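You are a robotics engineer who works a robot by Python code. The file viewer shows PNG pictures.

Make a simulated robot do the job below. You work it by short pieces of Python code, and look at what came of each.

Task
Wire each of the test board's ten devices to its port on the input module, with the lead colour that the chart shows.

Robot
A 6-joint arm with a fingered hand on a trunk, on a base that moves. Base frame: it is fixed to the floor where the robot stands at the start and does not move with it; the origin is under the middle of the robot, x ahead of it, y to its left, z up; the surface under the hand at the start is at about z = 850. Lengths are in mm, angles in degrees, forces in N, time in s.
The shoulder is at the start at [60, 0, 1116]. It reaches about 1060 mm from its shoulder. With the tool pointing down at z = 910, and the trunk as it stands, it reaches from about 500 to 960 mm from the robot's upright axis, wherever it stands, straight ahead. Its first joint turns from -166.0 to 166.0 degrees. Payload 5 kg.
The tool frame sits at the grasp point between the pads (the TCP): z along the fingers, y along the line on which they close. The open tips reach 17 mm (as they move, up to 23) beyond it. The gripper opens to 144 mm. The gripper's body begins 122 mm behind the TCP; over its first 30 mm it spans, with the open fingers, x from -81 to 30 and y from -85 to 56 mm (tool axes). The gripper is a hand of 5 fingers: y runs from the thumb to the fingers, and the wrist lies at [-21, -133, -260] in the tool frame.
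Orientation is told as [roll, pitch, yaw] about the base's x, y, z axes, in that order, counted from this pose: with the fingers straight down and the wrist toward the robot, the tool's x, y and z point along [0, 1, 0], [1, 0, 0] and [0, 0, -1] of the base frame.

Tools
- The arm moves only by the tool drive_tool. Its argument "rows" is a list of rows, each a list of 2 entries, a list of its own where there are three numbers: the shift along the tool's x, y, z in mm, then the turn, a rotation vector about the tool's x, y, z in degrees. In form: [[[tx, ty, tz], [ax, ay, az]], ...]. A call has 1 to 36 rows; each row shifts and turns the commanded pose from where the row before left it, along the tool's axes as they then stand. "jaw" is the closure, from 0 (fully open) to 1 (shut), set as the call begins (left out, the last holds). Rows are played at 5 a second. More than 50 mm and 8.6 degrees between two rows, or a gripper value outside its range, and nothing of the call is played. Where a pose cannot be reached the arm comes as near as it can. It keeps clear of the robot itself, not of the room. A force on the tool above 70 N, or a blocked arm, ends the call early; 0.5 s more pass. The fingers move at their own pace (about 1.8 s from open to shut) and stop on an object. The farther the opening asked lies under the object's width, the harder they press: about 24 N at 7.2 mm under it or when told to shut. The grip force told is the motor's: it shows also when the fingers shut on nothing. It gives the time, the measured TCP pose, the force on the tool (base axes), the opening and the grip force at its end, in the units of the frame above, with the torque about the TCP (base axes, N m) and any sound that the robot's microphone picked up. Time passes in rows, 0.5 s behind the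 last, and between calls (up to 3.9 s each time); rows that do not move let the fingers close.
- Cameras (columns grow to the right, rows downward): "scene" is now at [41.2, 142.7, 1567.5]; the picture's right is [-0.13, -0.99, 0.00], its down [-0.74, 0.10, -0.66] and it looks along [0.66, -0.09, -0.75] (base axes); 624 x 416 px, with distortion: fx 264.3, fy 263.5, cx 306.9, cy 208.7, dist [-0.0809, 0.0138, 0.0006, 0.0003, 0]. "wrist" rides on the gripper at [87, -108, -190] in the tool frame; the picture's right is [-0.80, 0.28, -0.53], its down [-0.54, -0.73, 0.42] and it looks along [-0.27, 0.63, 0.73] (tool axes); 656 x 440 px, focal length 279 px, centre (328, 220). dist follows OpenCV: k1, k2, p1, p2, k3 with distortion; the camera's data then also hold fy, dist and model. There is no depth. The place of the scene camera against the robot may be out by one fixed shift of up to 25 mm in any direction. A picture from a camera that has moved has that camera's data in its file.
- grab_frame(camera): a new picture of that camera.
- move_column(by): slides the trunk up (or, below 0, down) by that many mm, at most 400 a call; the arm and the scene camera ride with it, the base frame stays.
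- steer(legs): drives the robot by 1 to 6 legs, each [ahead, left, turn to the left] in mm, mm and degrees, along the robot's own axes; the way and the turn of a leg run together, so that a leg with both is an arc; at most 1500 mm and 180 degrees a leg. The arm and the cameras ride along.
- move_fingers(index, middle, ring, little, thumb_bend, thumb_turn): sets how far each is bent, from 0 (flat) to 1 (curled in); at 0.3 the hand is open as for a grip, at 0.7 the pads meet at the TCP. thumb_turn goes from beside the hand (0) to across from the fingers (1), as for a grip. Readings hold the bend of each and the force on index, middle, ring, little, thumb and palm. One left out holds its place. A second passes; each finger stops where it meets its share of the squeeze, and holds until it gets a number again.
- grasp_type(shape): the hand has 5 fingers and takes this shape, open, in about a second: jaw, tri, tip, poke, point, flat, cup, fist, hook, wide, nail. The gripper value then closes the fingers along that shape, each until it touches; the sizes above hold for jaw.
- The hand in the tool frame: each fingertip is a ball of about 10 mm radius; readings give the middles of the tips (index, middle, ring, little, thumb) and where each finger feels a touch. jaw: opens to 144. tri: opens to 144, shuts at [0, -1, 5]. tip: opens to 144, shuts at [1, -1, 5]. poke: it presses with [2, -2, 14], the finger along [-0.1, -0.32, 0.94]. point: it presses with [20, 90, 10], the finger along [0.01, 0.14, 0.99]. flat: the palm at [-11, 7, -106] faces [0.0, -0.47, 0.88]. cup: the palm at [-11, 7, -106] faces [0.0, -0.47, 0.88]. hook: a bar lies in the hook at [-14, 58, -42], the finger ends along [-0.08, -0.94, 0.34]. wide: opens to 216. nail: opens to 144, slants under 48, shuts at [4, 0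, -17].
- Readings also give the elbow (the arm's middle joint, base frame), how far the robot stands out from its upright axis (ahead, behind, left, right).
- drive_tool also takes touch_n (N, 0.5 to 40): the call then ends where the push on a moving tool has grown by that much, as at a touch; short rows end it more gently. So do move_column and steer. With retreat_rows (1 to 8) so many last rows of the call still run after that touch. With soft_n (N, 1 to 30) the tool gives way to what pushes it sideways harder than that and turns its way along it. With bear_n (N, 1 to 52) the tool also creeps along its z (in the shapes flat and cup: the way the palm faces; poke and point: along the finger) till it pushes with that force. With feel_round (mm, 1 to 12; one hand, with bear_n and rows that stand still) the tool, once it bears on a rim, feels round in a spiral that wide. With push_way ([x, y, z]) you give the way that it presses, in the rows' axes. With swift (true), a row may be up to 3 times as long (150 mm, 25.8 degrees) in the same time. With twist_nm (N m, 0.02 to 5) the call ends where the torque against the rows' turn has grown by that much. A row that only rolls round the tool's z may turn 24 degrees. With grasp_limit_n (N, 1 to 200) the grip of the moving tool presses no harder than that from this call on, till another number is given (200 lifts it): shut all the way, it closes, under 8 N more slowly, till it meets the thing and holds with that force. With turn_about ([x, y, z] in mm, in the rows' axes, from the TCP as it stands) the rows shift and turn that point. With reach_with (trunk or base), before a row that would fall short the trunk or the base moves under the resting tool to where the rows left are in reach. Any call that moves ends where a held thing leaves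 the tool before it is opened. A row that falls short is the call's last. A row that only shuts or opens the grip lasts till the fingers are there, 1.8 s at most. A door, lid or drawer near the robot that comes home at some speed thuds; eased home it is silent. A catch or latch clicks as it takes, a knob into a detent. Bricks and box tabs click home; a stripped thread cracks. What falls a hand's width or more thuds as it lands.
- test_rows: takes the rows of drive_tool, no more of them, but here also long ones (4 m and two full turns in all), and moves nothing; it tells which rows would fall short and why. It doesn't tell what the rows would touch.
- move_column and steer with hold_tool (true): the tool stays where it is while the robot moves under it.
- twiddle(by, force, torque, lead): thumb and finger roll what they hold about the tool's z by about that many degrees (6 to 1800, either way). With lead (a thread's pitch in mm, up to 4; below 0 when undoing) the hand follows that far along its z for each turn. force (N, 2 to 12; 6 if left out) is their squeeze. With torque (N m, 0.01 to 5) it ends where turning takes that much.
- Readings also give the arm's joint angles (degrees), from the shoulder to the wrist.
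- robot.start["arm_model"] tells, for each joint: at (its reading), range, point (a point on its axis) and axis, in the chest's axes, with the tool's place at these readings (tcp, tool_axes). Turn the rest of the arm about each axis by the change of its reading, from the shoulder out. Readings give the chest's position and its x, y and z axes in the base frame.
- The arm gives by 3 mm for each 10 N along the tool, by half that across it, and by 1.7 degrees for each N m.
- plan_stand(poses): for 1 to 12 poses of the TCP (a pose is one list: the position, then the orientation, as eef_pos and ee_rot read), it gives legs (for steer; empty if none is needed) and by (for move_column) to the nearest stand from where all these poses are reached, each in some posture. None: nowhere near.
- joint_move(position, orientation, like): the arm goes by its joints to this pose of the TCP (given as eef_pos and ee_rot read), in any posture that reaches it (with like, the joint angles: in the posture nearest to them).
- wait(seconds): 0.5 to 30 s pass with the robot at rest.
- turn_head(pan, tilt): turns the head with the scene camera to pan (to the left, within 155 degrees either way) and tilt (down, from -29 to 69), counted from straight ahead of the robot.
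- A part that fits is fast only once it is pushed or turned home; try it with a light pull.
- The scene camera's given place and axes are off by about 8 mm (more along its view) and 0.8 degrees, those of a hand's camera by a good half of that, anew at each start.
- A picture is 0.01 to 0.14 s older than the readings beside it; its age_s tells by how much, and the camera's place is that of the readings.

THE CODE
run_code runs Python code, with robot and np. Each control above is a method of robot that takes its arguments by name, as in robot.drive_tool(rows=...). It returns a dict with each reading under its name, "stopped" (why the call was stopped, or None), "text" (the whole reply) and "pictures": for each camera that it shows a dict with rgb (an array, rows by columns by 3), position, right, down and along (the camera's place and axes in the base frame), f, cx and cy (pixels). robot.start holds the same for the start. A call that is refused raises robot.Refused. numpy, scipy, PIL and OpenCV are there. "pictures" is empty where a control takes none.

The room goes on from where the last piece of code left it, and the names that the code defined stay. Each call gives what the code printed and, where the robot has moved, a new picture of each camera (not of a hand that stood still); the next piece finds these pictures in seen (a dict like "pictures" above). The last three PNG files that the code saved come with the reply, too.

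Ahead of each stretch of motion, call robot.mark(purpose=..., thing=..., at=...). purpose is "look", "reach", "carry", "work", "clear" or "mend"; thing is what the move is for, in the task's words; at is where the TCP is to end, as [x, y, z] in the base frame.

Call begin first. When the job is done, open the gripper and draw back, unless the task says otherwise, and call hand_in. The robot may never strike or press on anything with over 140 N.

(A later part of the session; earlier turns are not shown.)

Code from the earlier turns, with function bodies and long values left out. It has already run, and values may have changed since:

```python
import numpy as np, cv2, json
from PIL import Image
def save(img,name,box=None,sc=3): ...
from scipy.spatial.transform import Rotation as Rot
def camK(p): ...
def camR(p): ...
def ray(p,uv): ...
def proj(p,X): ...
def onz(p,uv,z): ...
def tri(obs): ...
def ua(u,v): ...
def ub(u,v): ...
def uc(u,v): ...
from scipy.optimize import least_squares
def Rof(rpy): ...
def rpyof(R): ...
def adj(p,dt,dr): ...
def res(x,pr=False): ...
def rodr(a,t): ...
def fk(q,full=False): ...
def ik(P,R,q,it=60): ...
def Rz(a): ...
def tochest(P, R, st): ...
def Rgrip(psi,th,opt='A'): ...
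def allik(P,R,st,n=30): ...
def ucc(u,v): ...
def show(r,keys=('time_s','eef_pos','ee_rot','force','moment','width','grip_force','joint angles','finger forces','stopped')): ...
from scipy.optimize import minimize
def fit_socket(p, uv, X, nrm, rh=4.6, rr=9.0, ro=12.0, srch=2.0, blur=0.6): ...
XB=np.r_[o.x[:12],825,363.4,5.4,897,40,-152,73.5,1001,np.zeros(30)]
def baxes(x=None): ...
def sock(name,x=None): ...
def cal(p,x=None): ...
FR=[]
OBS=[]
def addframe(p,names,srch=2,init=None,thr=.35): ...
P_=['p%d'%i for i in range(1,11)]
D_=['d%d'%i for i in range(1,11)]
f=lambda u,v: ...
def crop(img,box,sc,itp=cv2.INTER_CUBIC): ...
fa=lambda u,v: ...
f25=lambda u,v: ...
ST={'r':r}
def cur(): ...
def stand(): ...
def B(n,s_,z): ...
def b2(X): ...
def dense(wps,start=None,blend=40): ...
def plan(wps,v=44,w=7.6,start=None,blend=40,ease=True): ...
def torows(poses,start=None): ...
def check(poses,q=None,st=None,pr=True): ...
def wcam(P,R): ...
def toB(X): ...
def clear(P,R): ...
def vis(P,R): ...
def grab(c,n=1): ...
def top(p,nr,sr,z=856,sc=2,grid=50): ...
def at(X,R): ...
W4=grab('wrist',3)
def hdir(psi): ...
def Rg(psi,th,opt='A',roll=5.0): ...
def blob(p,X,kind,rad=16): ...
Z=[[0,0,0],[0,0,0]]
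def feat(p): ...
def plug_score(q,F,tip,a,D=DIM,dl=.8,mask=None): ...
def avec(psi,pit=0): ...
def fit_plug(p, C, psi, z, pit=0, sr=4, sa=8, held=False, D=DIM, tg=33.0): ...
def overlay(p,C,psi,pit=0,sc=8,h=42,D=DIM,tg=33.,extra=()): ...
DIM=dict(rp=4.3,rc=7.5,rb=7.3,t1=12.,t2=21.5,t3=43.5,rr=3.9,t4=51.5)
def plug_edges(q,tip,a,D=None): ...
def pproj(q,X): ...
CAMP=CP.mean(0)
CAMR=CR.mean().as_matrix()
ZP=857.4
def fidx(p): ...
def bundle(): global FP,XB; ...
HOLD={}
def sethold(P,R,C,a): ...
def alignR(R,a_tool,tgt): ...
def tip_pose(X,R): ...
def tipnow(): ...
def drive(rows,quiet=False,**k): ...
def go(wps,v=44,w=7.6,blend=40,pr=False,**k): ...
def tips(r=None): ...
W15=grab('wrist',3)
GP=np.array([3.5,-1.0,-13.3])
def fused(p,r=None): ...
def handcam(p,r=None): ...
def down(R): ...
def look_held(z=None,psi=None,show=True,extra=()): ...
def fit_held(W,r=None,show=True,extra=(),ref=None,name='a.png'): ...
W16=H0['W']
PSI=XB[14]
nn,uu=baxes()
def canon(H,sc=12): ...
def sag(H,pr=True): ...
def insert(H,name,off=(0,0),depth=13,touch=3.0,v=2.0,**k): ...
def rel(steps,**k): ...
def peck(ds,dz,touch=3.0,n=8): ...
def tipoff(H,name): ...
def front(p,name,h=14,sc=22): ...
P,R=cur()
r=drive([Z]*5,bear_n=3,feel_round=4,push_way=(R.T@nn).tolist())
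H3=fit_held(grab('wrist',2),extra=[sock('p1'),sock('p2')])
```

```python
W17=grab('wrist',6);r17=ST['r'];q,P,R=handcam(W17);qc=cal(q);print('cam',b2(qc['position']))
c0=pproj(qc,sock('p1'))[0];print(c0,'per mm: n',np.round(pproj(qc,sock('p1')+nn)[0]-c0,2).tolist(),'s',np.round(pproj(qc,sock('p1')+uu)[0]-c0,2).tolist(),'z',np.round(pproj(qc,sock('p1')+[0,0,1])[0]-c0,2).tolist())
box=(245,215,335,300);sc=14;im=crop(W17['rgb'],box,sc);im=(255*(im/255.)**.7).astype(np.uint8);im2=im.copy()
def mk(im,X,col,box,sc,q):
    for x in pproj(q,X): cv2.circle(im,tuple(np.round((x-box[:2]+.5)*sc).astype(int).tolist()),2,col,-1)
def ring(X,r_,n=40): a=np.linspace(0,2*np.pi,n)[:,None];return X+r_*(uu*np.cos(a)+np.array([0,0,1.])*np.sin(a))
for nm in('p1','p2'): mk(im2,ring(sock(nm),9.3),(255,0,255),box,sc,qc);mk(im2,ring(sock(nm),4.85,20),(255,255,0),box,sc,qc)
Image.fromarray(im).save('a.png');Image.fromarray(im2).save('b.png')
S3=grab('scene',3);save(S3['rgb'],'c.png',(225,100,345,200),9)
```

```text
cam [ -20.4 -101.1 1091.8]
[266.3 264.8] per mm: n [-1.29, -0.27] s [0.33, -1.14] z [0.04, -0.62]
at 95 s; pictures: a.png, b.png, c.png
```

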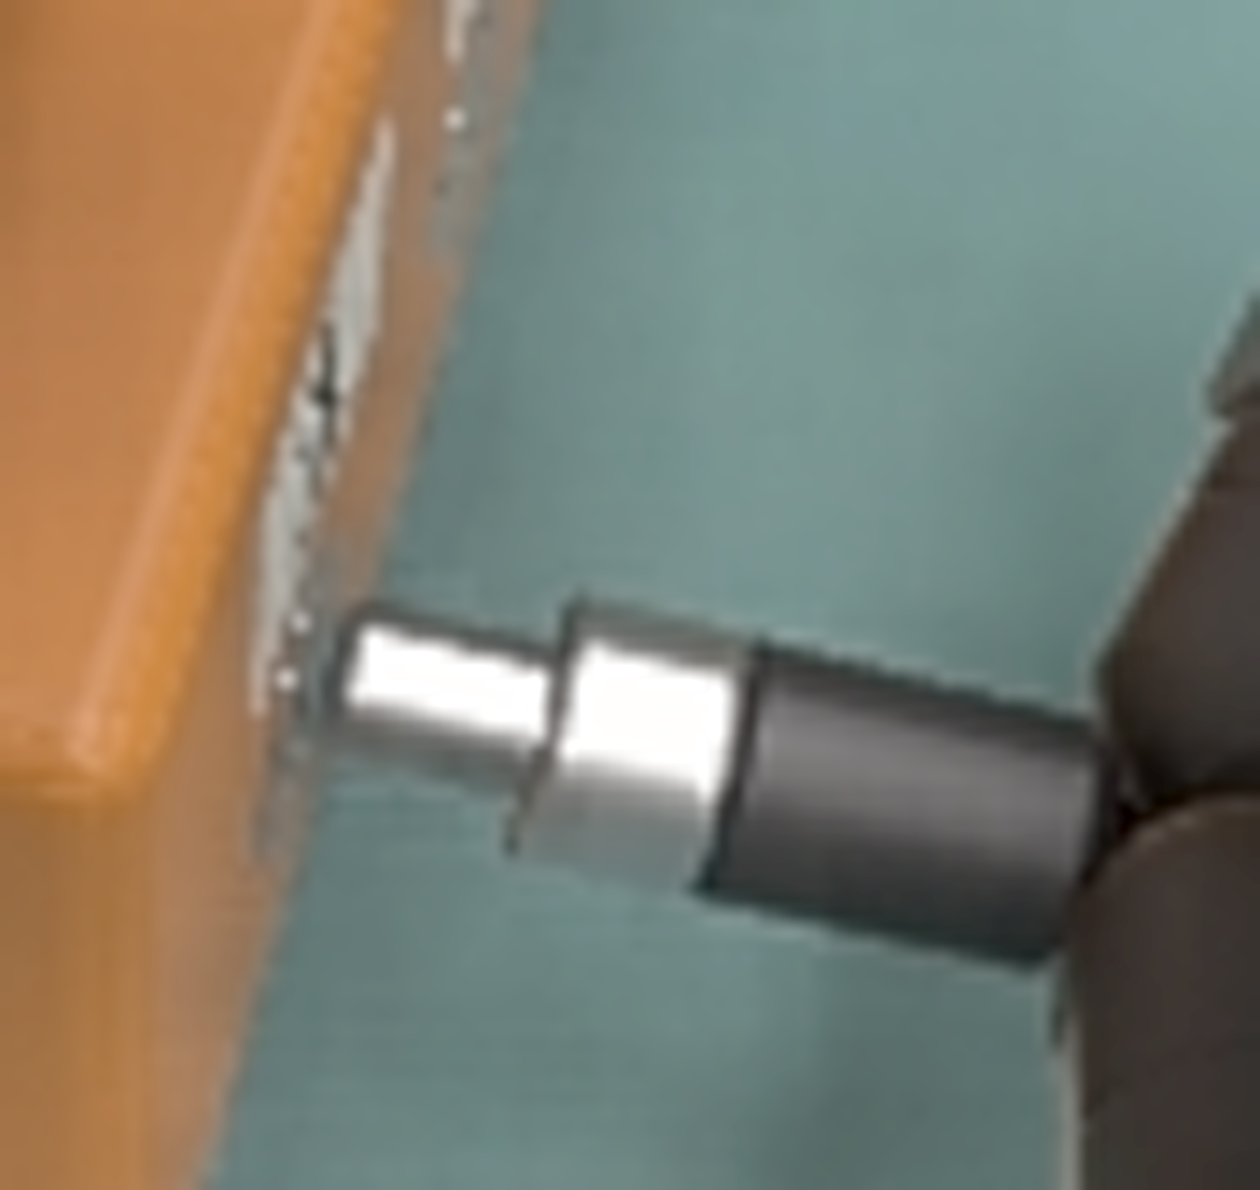

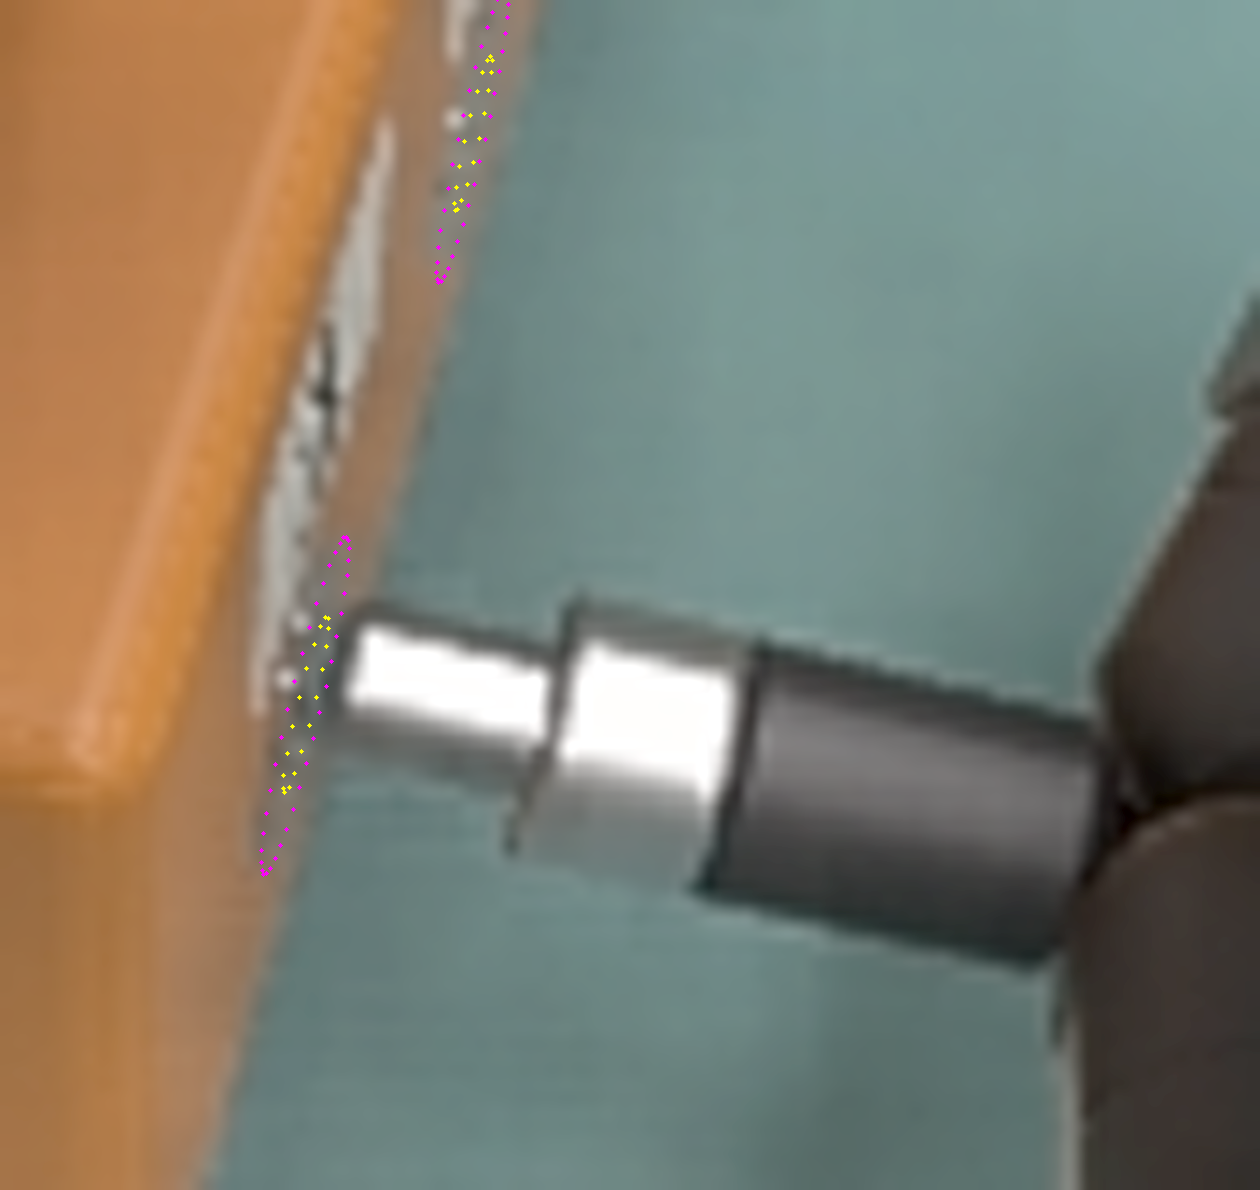

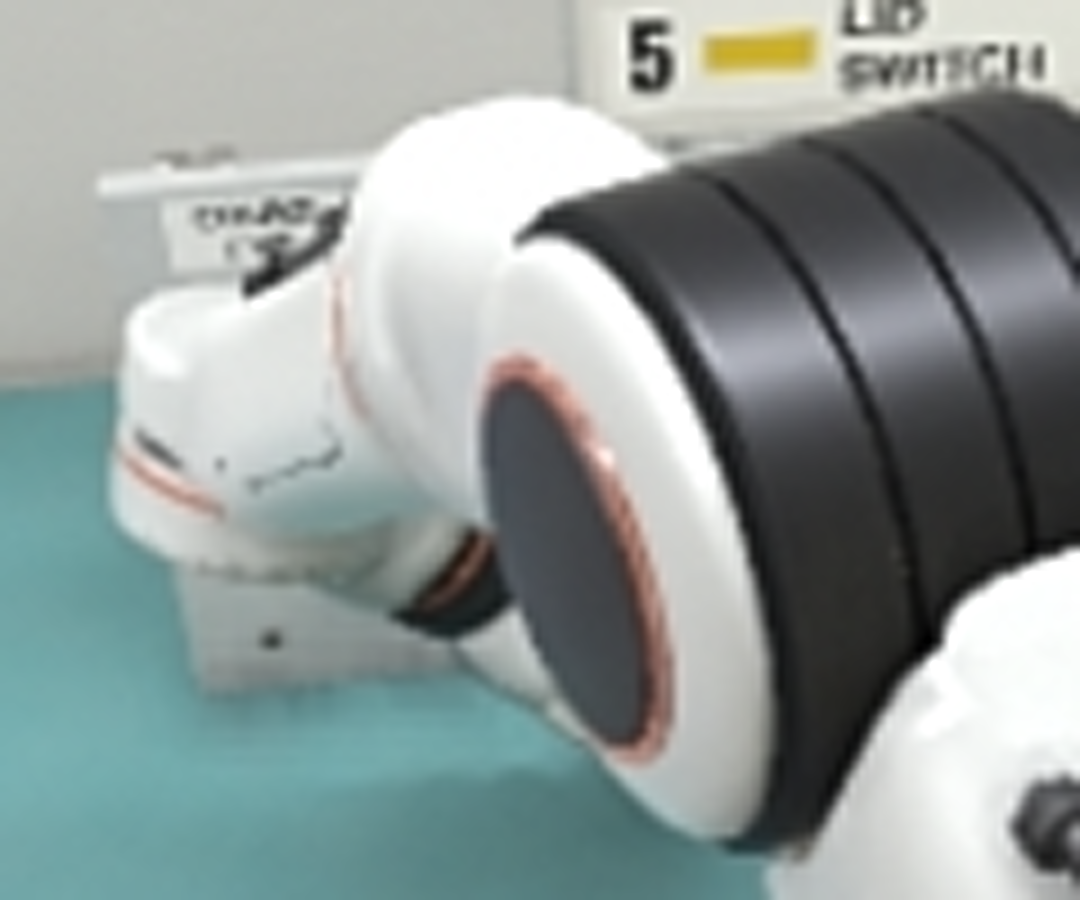

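```python
q,P,R=handcam(W17);qc=cal(q)
for uv,x in(((372,270),-4),((366,272),-4),((385,235),-4)):
    o_,v_=ray(qc,uv);o_=R.T@(o_-P);v_=R.T@v_;print(o_+v_*(x-o_[0])/v_[0])
robot.mark(purpose='mend',thing='black lead, first plug',at=B(-85,10,850).tolist())
Rk=Rg(PSI+8,25,roll=0)
r=go([(B(-70,8,878),R),(B(-85,12,856),Rk)],v=12,blend=16);tips()
W18=grab('wrist',2);save(W18['rgb'],'a.png',(240,200,400,340),7)
```

```text
[ -4.   -7.5 -53.5]
[ -4.   -6.9 -46.9]
[ -4.   20.4 -60.3]
t 96.9 rot [25.4, -0.3, -76.9] F [-0.2, 0.3, -0.1] Fm None M [-0.03, 0.01, -0.05] w 0.0 g 5.8 ff [1.2, 3.7] stop  []
TCP [-84.3  13.7 855.9] tipsB [-85.5  19.2 872.5] [-92.    2.2 872.3] touch [[9.9, 0.4, -7.9], [8.2, -6.9, -6.8]] B [-78.7  13.2 867.3] [-80.8   6.2 865.5]
at 97 s; pictures: scene, wrist, a.png
```

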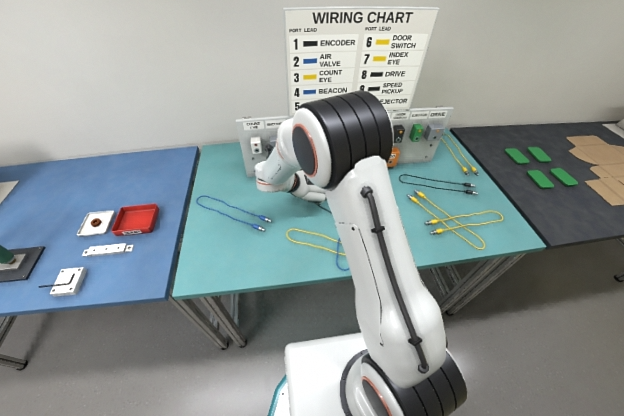

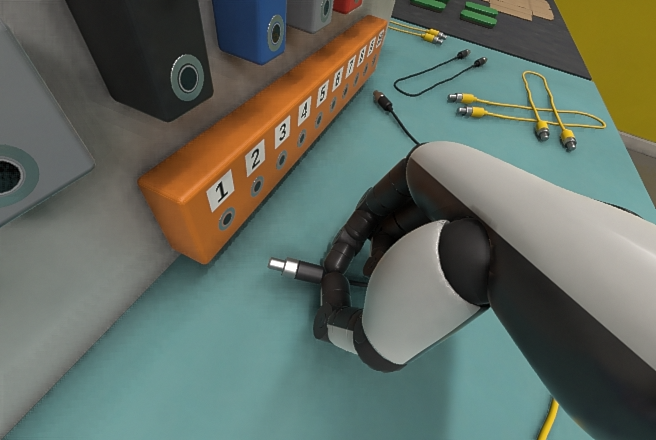

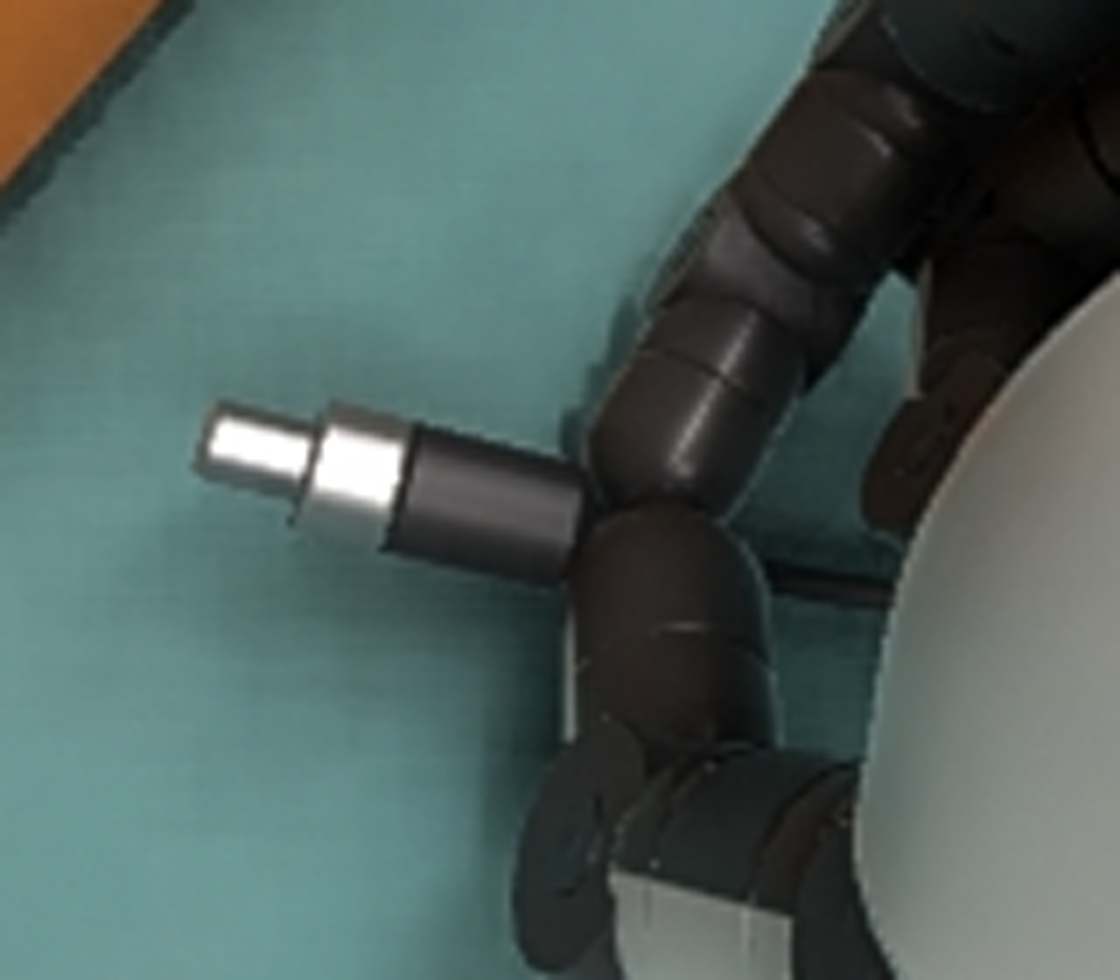

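```python
P,R=cur()
r=go([(P+[0,0,-8],R)],v=4,ease=False) if False else go([(P+[0,0,-8],R)],v=4)
r=drive([Z,Z,Z],jaw=0.82);tips()
W19=grab('wrist',3);q,P,R=handcam(W19)
C,ps_,sc_=fit_plug(q,P+R@GP+hdir(PSI+15)*20,PSI+18,ZP,sr=9,sa=16);print(b2(C),ps_,sc_);Image.fromarray(overlay(q,C,ps_,h=60)).save('a.png')
```

```text
t 98.0 rot [25.4, -0.2, -77.0] F [0.1, 0.1, -0.3] Fm None M [-0.02, 0.02, 0.0] w 0.0 g 6.9 ff [1.5, 4.1] stop  []
t 99.6 rot [25.2, 0.0, -76.9] F [0.8, -0.5, -0.4] Fm [-0.09, -0.19, -0.14] M [0.0, 0.06, 0.0] w 26.1 g 0.1 ff [0.0, 0.0] stop  []
TCP [-83.4  11.6 848.3] tipsB [-84.1  34.6 864. ] [-91.7 -12.1 866. ] touch [] B
[-67.1  -0.5 857.4] 32.36791719259125 0.5220859999830831
at 100 s; pictures: scene, wrist, a.png
```

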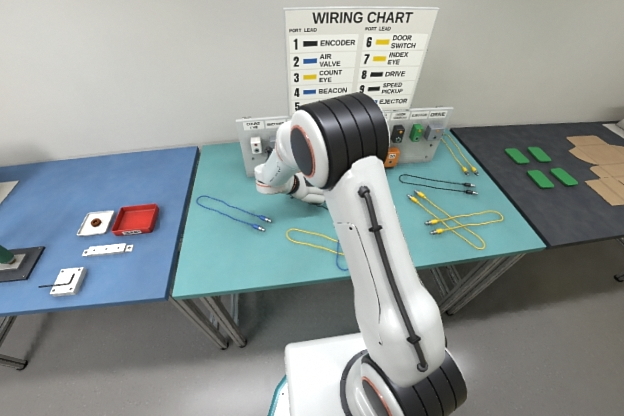

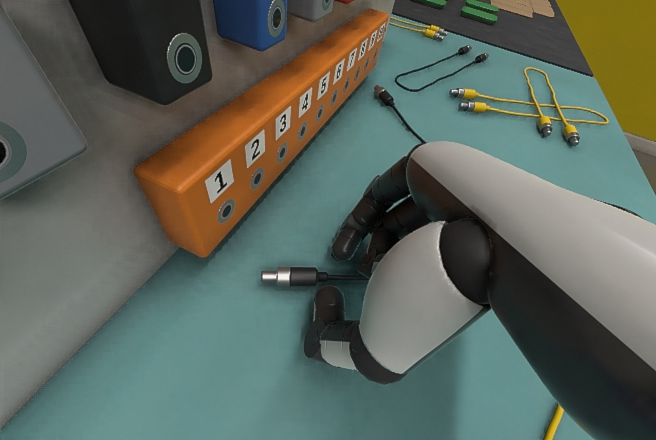

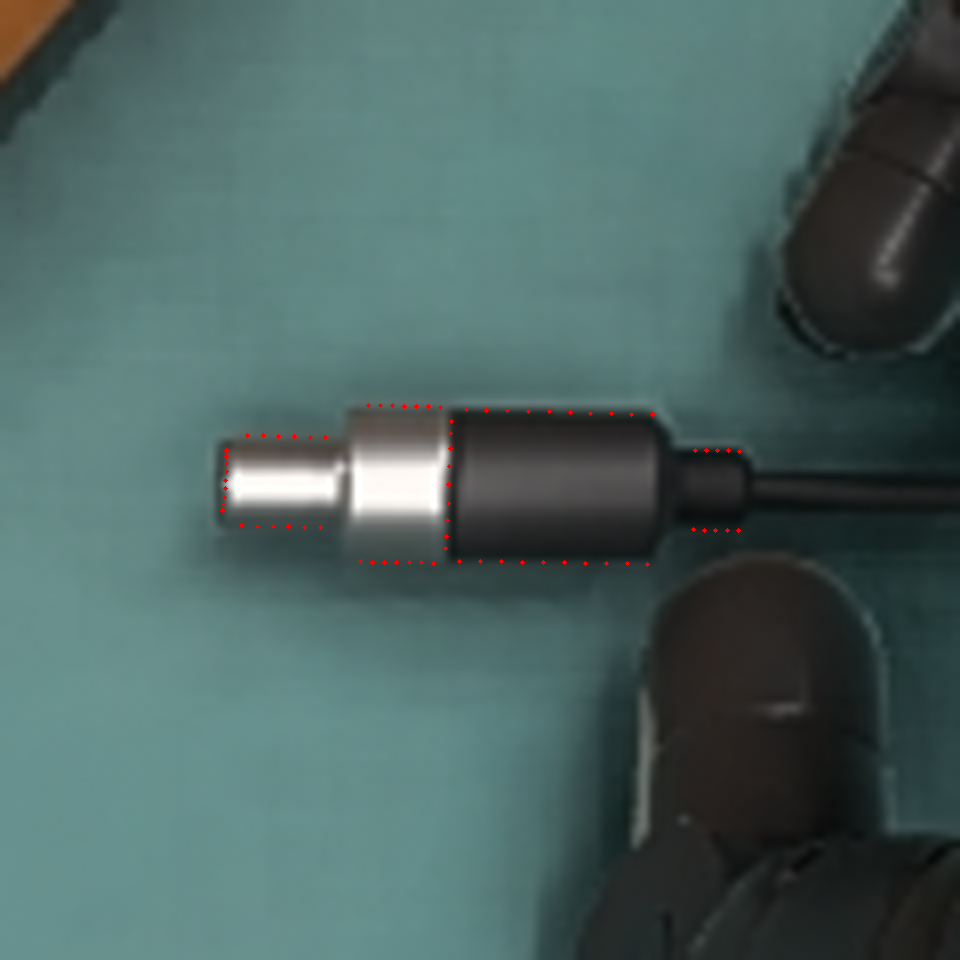

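```python
TH=32;DIM.update(t1=12.5,t2=22.0,t3=44.0,t4=52.0,rp=4.2,rc=7.4,rb=7.2,rr=3.7)
Rk=Rg(ps_,TH,roll=0);Xk=C+hdir(ps_)*1.0
robot.mark(purpose='reach',thing='black lead, first plug',at=at(Xk,Rk)[0].tolist())
P,R=cur()
r=go([at(P+R@GP+[0,0,3]+(Xk-P-R@GP)*[.3,.3,0],Rg(ps_-5,29,roll=0)),at(Xk+[0,0,5],Rk)],v=8,blend=6);tips()
P,R=cur();e=Xk-(P+R@GP);e[2]=0
r=go([(P+e+[0,0,-1.5],R),(P+e+[0,0,-9],R)],v=2.5,touch_n=2.5,blend=2);tips();print(r['finger forces'])
W20=grab('wrist',2);q,P,R=handcam(W20)
C,ps_,sc_=fit_plug(q,C,ps_,ZP,sr=4,sa=8);print(b2(C),ps_,sc_,R.T@(C-P));Image.fromarray(overlay(q,C,ps_,h=60)).save('a.png')
```

```text
t 101.3 rot [31.9, 0.1, -57.9] F [0.2, 0.1, 0.8] Fm None M [-0.03, 0.0, -0.03] w 26.1 g 0.0 ff [0.0, 0.0] stop  []
TCP [-64.4  -1.5 848.4] tipsB [-59.2  21.3 863.5] [-81.8 -20.3 865.4] touch [] B
t 102.5 rot [31.9, 0.1, -57.9] F [0.2, -0.4, 0.5] Fm None M [0.01, 0.01, 0.02] w 26.6 g 0.0 ff [0.6, 0.2] stop stopped in row 4: the force on the tool changed by as much as was aske []
TCP [-61.   -3.4 845.4] tipsB [-55.8  19.4 860.5] [-78.2 -21.7 862.8] touch [[-3.2, 15.9, -6.4]] B [-59.3  13.6 849.1]
[0.6, 0.1, 0.0, 0.0, 0.2, 0.0]
[-63.1  -2.3 857.4] 44.262006531105826 0.5049169438133829 [  5.1  -0.4 -11.4]
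at 103 s; pictures: scene, wrist, a.png
```

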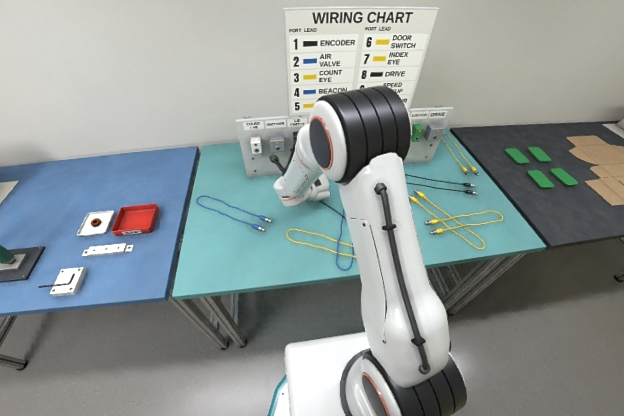

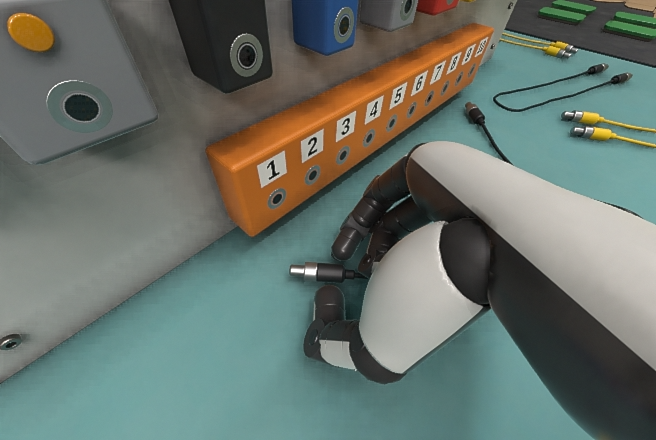

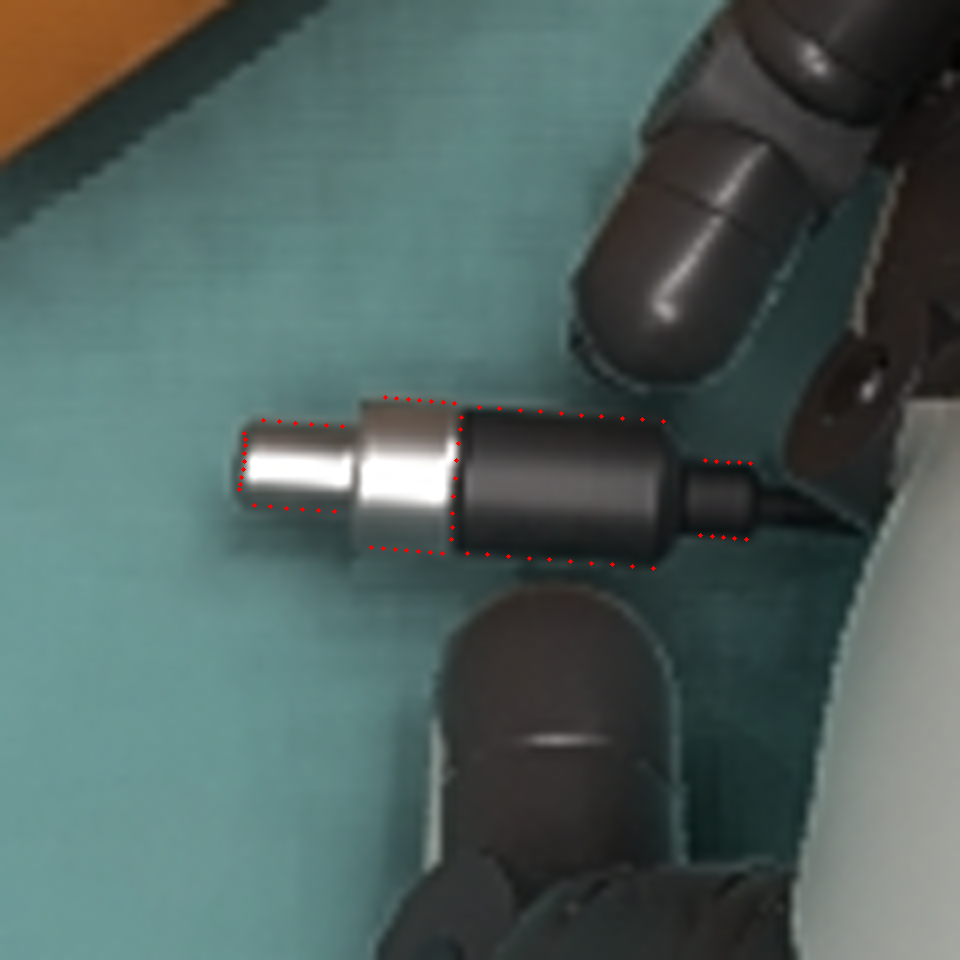

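```python
GP=np.array([4.0,-1.0,-12.6])
P,R=cur();M=Rz(11);X=P+R@GP;T=(X+(C-X)*[1,1,0]-M@R@GP,M@R);ps=plan([T],w=4,ease=False);check(ps)
r=drive(torows(ps)+[Z]*4,jaw=1.0,grasp_limit_n=8,bear_n=3,push_way=down(R));tips()
H0=fit_held(grab('wrist',3));print('plug z in model',(H0['P']+H0['R']@H0['c'])[2])
```

```text
n 3 end q [-10.0, 35.0, 114.0, -127.0, 27.0, 172.0] max err 0.1646 min sv 0.16 max dq 7.0 qmin [-13.0, 35.0, 112.0, -127.0, 27.0, 172.0] qmax [-10.0, 36.0, 114.0, -114.0, 32.0, 172.0]
t 103.9 rot [31.2, 0.1, -53.0] F [0.0, 0.0, 0.9] Fm None M [0.01, 0.01, 0.01] w 9.9 g 3.5 ff [1.8, 1.6] stop  []
TCP [-59.9  -3.3 846.8] tipsB [-55.   10.4 862.5] [-75.1 -15.6 863. ] touch [[3.5, 5.7, -14.2], [2.4, -9.1, -14.1]] B [-60.6   3.9 860.7] [-69.1  -8.2 860.1]
held: fwd -0.4 left 1.92 yaw 5.9 (tip left 5.32) score 0.39
plug z in model 859.2743397723316
at 104 s; pictures: scene, wrist, a.png
```

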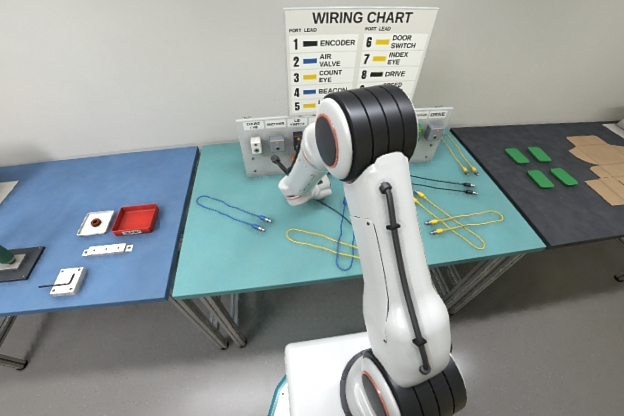

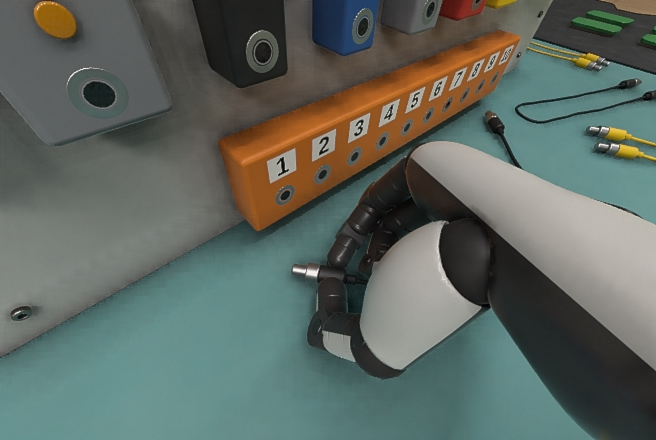

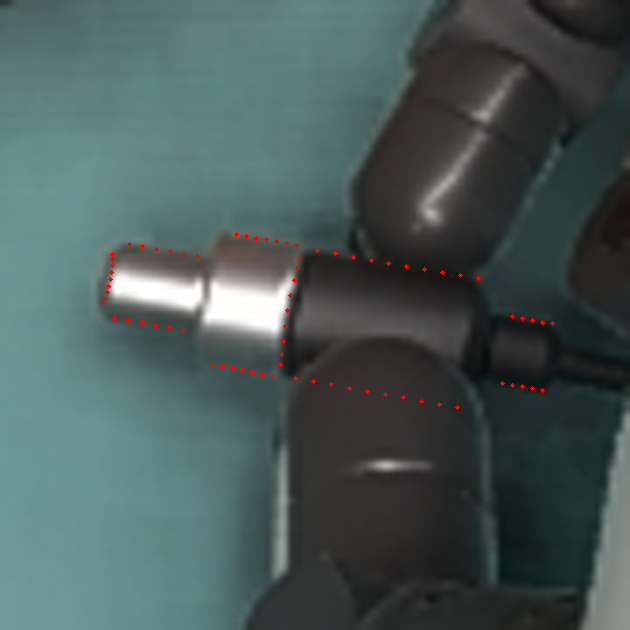

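```python
print(ST['r']['joint angles'])
P,R=cur();M=Rz(-4);X=P+R@GP;T=(X-M@R@GP,M@R);ps=plan([T],w=4,ease=False);check(ps)
r=drive(torows(ps)+[Z]*6,bear_n=4,push_way=down(R));tips()
H0=fit_held(grab('wrist',3));print('plug z in model',(H0['P']+H0['R']@H0['c'])[2])
```

```text
[-12.9, 35.2, 0.0, 111.9, -113.3, 31.2, 171.6]
n 2 end q [-14.0, 36.0, 111.0, -108.0, 34.0, 168.0] max err 0.0 min sv 0.18 max dq 2.9 qmin [-14.0, 36.0, 111.0, -110.0, 33.0, 168.0] qmax [-14.0, 36.0, 111.0, -108.0, 34.0, 170.0]
t 106.0 rot [32.2, 0.2, -56.9] F [-0.5, -0.7, 3.9] Fm [-0.17, 0.26, 4.28] M [0.02, 0.04, 0.03] w 9.3 g 7.3 ff [6.6, 8.8] stop  []
TCP [-59.2  -1.8 845.4] tipsB [-58.   11.9 862.8] [-73.5 -13.4 864.3] touch [[2.5, 5.1, -15.9], [1.9, -12.2, -14.5]] B [-62.5   5.7 860.2] [-70.3  -9.7 858.7]
held: fwd -0.5 left 1.50 yaw 5.4 (tip left 4.59) score 0.39
plug z in model 858.1727602254808
at 106 s; pictures: scene, wrist, a.png
```

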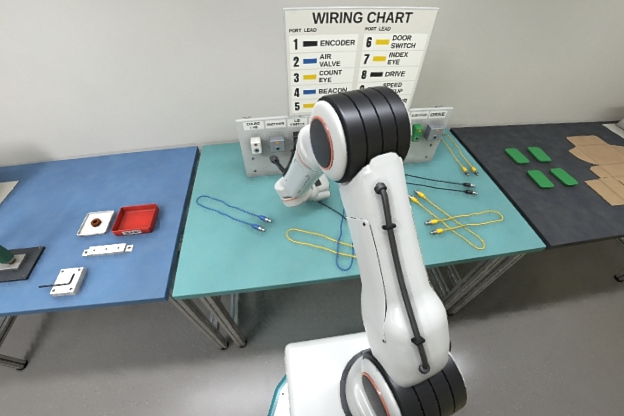

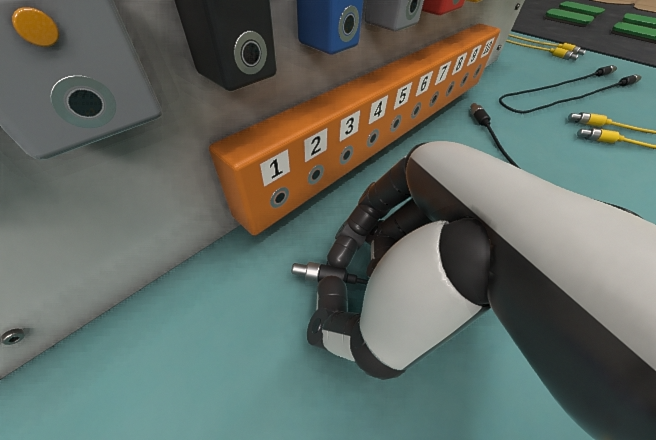

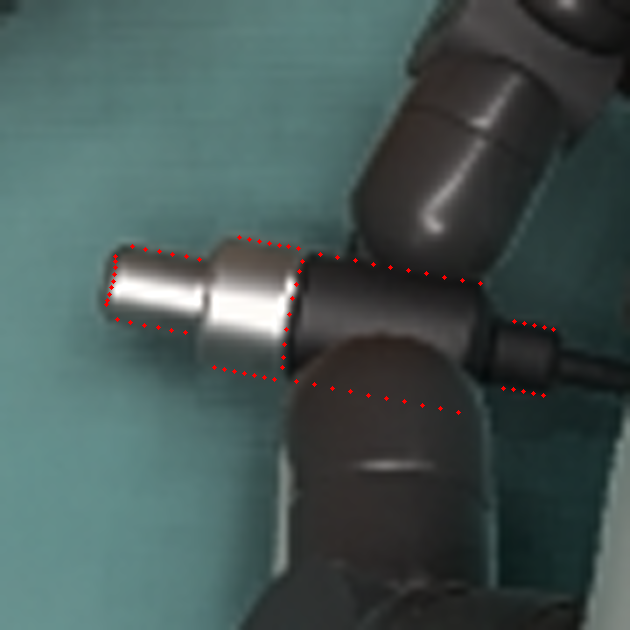

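```python
def fit_socket2(q,X,uv0=None,srch=1.5,blur=0.55,ro=11.5,excl=None):
    c=pproj(q,X)[0];rg=pproj(q,ring(X,ro+1));uv0=c if uv0 is None else np.array(uv0);rg=rg+uv0-c
    a0,b0=np.floor(rg.min(0)-srch-2).astype(int);a1,b1=np.ceil(rg.max(0)+srch+3).astype(int);H,Wd=q['rgb'].shape[:2]
    if a0<0 or b0<0 or a1>Wd or b1>H: return None
    im=q['rgb'][b0:b1,a0:a1].astype(float);h,w=im.shape[:2];ss=3 if h*w<2500 else 2
    pl=np.array([[-10,-10],[10,-10],[10,10],[-10,10]],np.float32);Hm=cv2.getPerspectiveTransform(pproj(q,X+pl[:,:1]*uu+pl[:,1:]*np.array([0,0,1.])).astype(np.float32),pl)
    GU,GV=np.meshgrid((np.arange(w*ss)+.5)/ss-.5+a0,(np.arange(h*ss)+.5)/ss-.5+b0)
    def rad(d):
        U,V=GU-d[0],GV-d[1];den=Hm[2,0]*U+Hm[2,1]*V+Hm[2,2];return np.hypot(Hm[0,0]*U+Hm[0,1]*V+Hm[0,2],Hm[1,0]*U+Hm[1,1]*V+Hm[1,2])/np.abs(den)
    e=np.hypot(*np.gradient(rad(uv0-c)))+1e-3
    def dn(m): return cv2.resize(cv2.GaussianBlur(m.astype(np.float32),(0,0),blur*ss),(w,h),interpolation=cv2.INTER_AREA)
    big=np.linalg.norm(rg-uv0,axis=1).max()>9
    def mask(d):
        M=dn(rad(d))<ro
        if excl is not None: M&=~excl[b0:b1,a0:a1]
        return M
    def cost(d,M):
        r_=rad(d);D=[dn(np.clip((k-r_)/e+.5,0,1))[M] for k in((4.85,5.5,6.1,9.3) if big else (4.85,9.3))]
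        Bm=np.stack(([D[0],D[1]-D[2],D[2]-D[1]*0,D[3]] if False else ([D[0],D[1]-D[0],D[3]-D[2]] if big else D))+[np.ones(M.sum())],1);co=np.linalg.lstsq(Bm,im[M],rcond=None)[0]
        rs_=np.linalg.norm(Bm@co-im[M],axis=1);return np.minimum(rs_**2,60*rs_).sum()/((im[M]-im[M].mean(0))**2).sum()
    d=uv0-c;gs=np.arange(-srch,srch+.1,1.5 if srch>2 else .75);M=mask(d)
    if M.sum()<12: return None
    d=min([d+[a,b] for a in gs for b in gs],key=lambda x:cost(x,M))
    for k in range(2):
        M=mask(d);o=minimize(cost,d,args=(M,),method='Nelder-Mead',options=dict(xatol=.02,fatol=1e-5,initial_simplex=[d,d+[.4,0],d+[0,.4]]));d=o.x
    return c+d,o.fun
NEW=[]
for k,nm,uv in OBS:
    f=fit_socket2(cal(FR[k]),sock(nm),uv,srch=.75)
    if f is not None and f[1]<.4: NEW.append((k,nm,f[0]))
print(len(OBS),len(NEW));OBS[:]=NEW
def addframe(p,names,srch=3,thr=.3):
    k=fidx(p);q=cal(p)
    for nm in names:
        f=fit_socket2(q,sock(nm),srch=srch)
        if f is None: continue
        print(nm,np.round(f[0]-pproj(q,sock(nm))[0],1),round(f[1],2),end=' | ')
        if f[1]<thr: OBS.append((k,nm,f[0]))
    print()
for W_,rr in((W19,None),(W20,None),(H0['W'],None)): addframe(W_,['p1','p2','p3','p4','p5','p6','d2','d3','d4'])
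bundle();PSI=XB[14];nn,uu=baxes()
```

```text
114 113
p1 [1.2 0.2] 0.1 | p2 [1.  0.2] 0.06 | p3 [0.9 0.3] 0.1 | p4 [0.8 0.2] 0.09 | p5 [0.7 0.2] 0.09 | p6 [0.6 0.1] 0.13 | d3 [3.  0.9] 0.17 | 
p1 [1.7 1.8] 0.08 | p2 [1.3 1.7] 0.08 | p3 [1.1 1.8] 0.07 | p4 [0.9 1.7] 0.06 | p5 [0.8 1.7] 0.06 | p6 [0.7 1.7] 0.1 | d2 [6.2 4.8] 0.11 | d3 [3.4 4.5] 0.16 | 
p1 [2.2 0.8] 0.09 | p2 [2.1 0.6] 0.07 | p3 [2.  0.4] 0.07 | p4 [1.9 0.3] 0.07 | p5 [1.9 0.2] 0.09 | p6 [1.8 0.1] 0.08 | d2 [3.  1.1] 0.09 | d3 [3.6 0.8] 0.18 | 
cost 30.0 448
cams [-11.25, 17.7, -2.69, -0.39, 0.26, 0.01, -2.59, -1.12, -2.93, -0.14, 0.46, 0.02]
board [827.31, 363.42, 5.33, 895.37, 39.96, -152.71, 73.91, 1000.28] sd [0.68, 0.5, 0.68, 0.06, 0.07, 0.07, 0.69, 0.69, 0.08, 0.45, 0.05, 0.32, 0.1, 0.45]
at 106 s; pictures: none, as the robot has not moved
```

```python
def handmask():
    m=np.zeros((440,656),np.uint8);cv2.fillPoly(m,[np.array([(410,140),(450,135),(656,215),(656,440),(555,440),(480,320),(390,388),(300,360),(303,300),(322,275),(322,255),(362,180)])],1);return m>0
HM=handmask()
def locate(H,names=None,plugmask=True,thr=.25,pr=True):
    q=cal(H['q']);ex=HM.copy().astype(np.uint8)
    if plugmask:
        P_e,_,_=plug_edges(q,H['P']+H['R']@(H['c']+33*H['a']),H['R']@H['a']);cv2.fillConvexPoly(ex,cv2.convexHull(np.round(pproj(q,P_e)).astype(np.int32)),1);ex=cv2.dilate(ex,np.ones((3,3),np.uint8))
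    ob=[]
    for nm in names or [n for n in P_+D_ if n not in USED]:
        X=sock(nm);v=X-q['position'];d=np.linalg.norm(v)
        if v@q['along']<20 or d>380 or v@nn/d<.11: continue
        f=fit_socket2(q,X,srch=3,excl=ex>0)
        if f is not None and f[1]<thr and np.linalg.norm(f[0]-pproj(q,X)[0])<3.0*279/d+.5: ob.append((nm,f[0]))
    if not ob: print('no sockets');return H
    X=np.array([sock(n) for n,_ in ob]);UV=np.array([u for _,u in ob]);dist=np.linalg.norm(X-q['position'],axis=1);piv=H['P']+H['R']@GP
    def mv(x):
        M=Rot.from_rotvec(np.radians(x[3:])).as_matrix();return M,lambda p:piv+M@(p-piv)+x[:3]
    def res(x):
        M,f=mv(x);q2=dict(q);q2['position']=f(q['position']);q2['_R']=M@q['_R']
        return np.r_[((pproj(q2,X)-UV)/np.hypot(.2,.15*279/dist)[:,None]).ravel(),x[:3]/.7,x[3:]/.12]
    o=least_squares(res,np.zeros(6),loss='soft_l1');M,f=mv(o.x);G=dict(H);G['P']=f(H['P']);G['R']=M@H['R'];q2={k:v for k,v in H['q'].items() if k[0]!='_'};q2['position']=G['P']+G['R']@CAMP;q2['right'],q2['down'],q2['along']=(G['R']@CAMR).T;G['q']=q2
    if pr: print('located by',[n for n,_ in ob],'shift',np.round([o.x[:3]@nn,o.x[:3]@uu,o.x[2]],2).tolist(),'cost %.1f'%o.cost)
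    return G
USED=set()
KV=0.56
def axes_t():
    t=np.radians(TH);return np.array([np.cos(t),0,np.sin(t)]),np.array([0,-1.,0]),np.array([np.sin(t),0,-np.cos(t)])
def refine(H,ref,fv=.8,fp=.35):
    a0,lf,up=axes_t();dv=ref['dv']-fv*(H['x'][1]-ref['x'][1])/KV;pit=ref['pit']-fp*(H['x'][2]-ref['x'][2])/KV
    return withdepth(H,dv,pit)
def withdepth(H,dv,pit):
    # slide the fitted plug along the lines of sight so that its middle is dv higher and it points up by pit
    a0,lf,up=axes_t();cam=H['R'].T@(cal(H['q'])['position']-H['P']);x=H['x'];a=a0*np.cos(np.radians(x[2]))+lf*np.sin(np.radians(x[2]));c=GP+a0*x[0]+lf*x[1]
    def sl(p,h): v=p-cam;return p+v*h/(v@up)
    c2=sl(c,dv);t2=sl(c+33*a,dv+33*np.sin(np.radians(pit)));G=dict(H);G['a']=(t2-c2)/np.linalg.norm(t2-c2);G['c']=(sl(c+11*a,dv+11*np.sin(np.radians(pit))))-11*G['a'];G['dv']=dv;G['pit']=pit;return G
def onbench(H):
    H=locate(H);G=withdepth(H,ZP-(H['P']+H['R']@H['c'])[2],-np.degrees(np.arcsin((H['R']@H['a'])[2])));print('on bench: dv %.2f pit %.2f'%(G['dv'],G['pit']));return G
H0=onbench(fit_held(H0['W'],H0['r'],show=False))
HOLD['c'],HOLD['a']=H0['c'],H0['a'];P,R=cur();Ri=alignR(R,HOLD['a'],nn)
robot.mark(purpose='carry',thing='black lead, first plug to port 1',at=tip_pose(sock('p1')-nn*20,Ri)[0].tolist())
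r=go([(P+[0,0,14],R),tip_pose(sock('p1')-nn*34,Ri),tip_pose(sock('p1')-nn*20,Ri)],v=14,w=6,blend=16);tips()
def view(H,names,name='a.png',h=60,sc=8):
    q=cal(H['q']);aw=H['R']@H['a'];C=H['P']+H['R']@H['c'];P,N,K=plug_edges(q,C+aw*33,aw);c=np.round(pproj(q,C+aw*25)[0]).astype(int);box=(c[0]-h,c[1]-h*2//3,c[0]+h,c[1]+h*2//3);im=crop(q['rgb'],box,sc);im=(255*(im/255.)**.8).astype(np.uint8)
    mk(im,P,(255,0,0),box,sc,q)
    for nm in names: mk(im,ring(sock(nm),9.3,20),(255,0,255),box,sc,q)
    Image.fromarray(im).save(name)
H1=refine(locate(fit_held(grab('wrist',3),show=False)),H0);print('dv',H1['dv'],'pit',H1['pit'],'tip',tipoff(H1,'p1'));view(H1,['p1','p2'])
```

```text
held: fwd -0.8 left 1.23 yaw 5.5 (tip left 4.37) score 0.39
located by ['p1', 'p2', 'p3', 'p4', 'p5', 'p6', 'd2', 'd3'] shift [0.3, -0.91, -0.39] cost 1.0
on bench: dv -0.38 pit -0.20
t 108.2 rot [32.1, -0.1, -90.0] F [0.1, 0.5, -0.9] Fm None M [0.01, -0.01, 0.02] w 9.2 g 7.9 ff [5.6, 5.7] stop  []
TCP [-48.3  -0.5 880.1] tipsB [-52.8  11.8 896.6] [-53.9 -17.9 897.2] touch [[3.0, 3.9, -14.4], [3.5, -8.3, -16.0]] B [-53.7   2.9 893.9] [-53.   -9.3 895.5]
held: fwd -1.0 left 1.47 yaw 6.1 (tip left 5.00) score 0.41
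located by ['p1', 'p2', 'p3', 'p4', 'd2'] shift [-0.37, 0.29, 0.39] cost 0.5
dv -0.7115688302384227 pit -0.630143814184486 tip [-20.2  -2.8  -3. ]
at 108 s; pictures: scene, wrist, a.png
```

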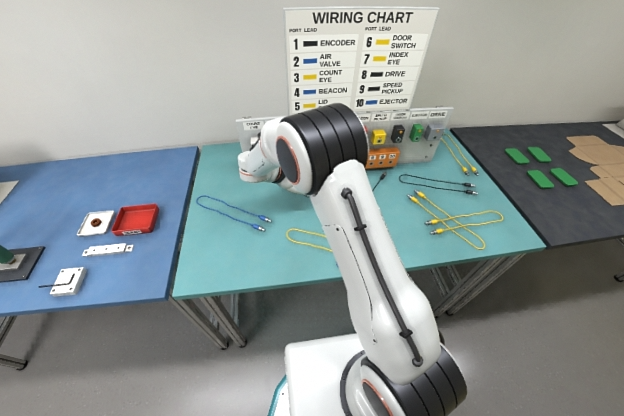

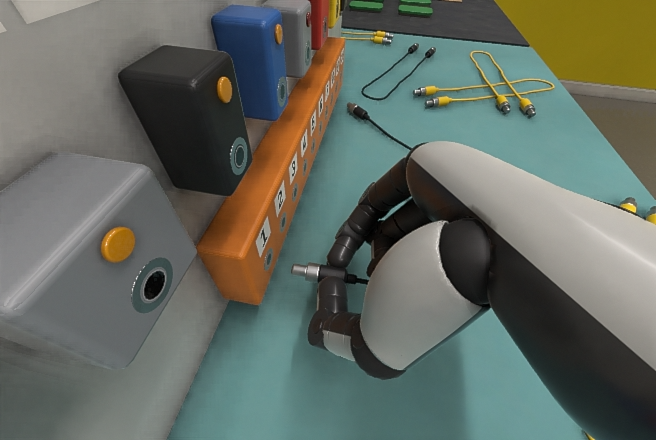

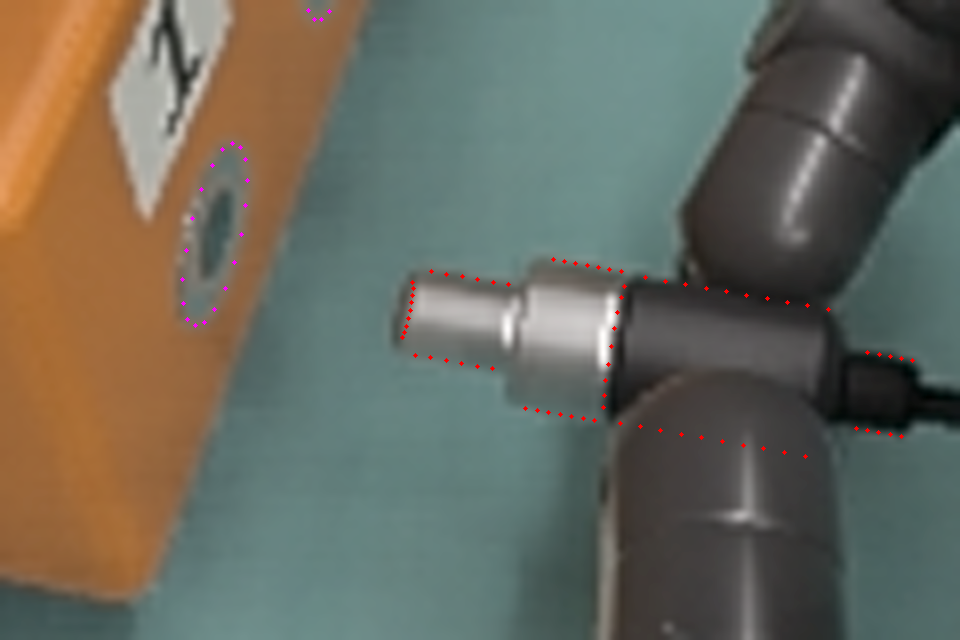

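```python
robot.mark(purpose='work',thing='black lead, first plug into port 1',at=tip_pose(sock('p1')+nn*12,cur()[1])[0].tolist())
r=insert(H1,'p1',off=(0,0),touch=3.5)
H2=refine(locate(fit_held(grab('wrist',4),show=False)),H0);print('dv',H2['dv'],'pit',H2['pit'],'tip',tipoff(H2,'p1'));view(H2,['p1','p2'],h=45,sc=14)
```

```text
tip at [-20.2  -2.8  -3. ]
t 111.1 rot [32.6, 0.2, -90.4] F [-0.8, 0.4, -0.7] Fm None M [-0.02, 0.04, 0.03] w 9.3 g 8.4 ff [5.9, 6.0] stop stopped in row 11: the force on the tool changed by as much as was ask []
tip now [ 5.7  0.6 -0.3]
TCP [-23.3   3.1 883. ] tipsB [-28.   15.4 899.4] [-28.9 -14.3 900.1] touch [[3.2, 5.1, -14.6], [3.6, -8.8, -15.4]] B [-28.9   7.7 897. ] [-27.7  -6.2 897.9]
held: fwd -0.6 left 1.90 yaw 7.9 (tip left 6.43) score 0.39
located by ['d2'] shift [-0.3, 0.22, -0.05] cost 0.2
dv -1.3366007786025857 pit -1.7109296263659097 tip [ 5.6  0.2 -1.3]
at 111 s; pictures: scene, wrist, a.png
```

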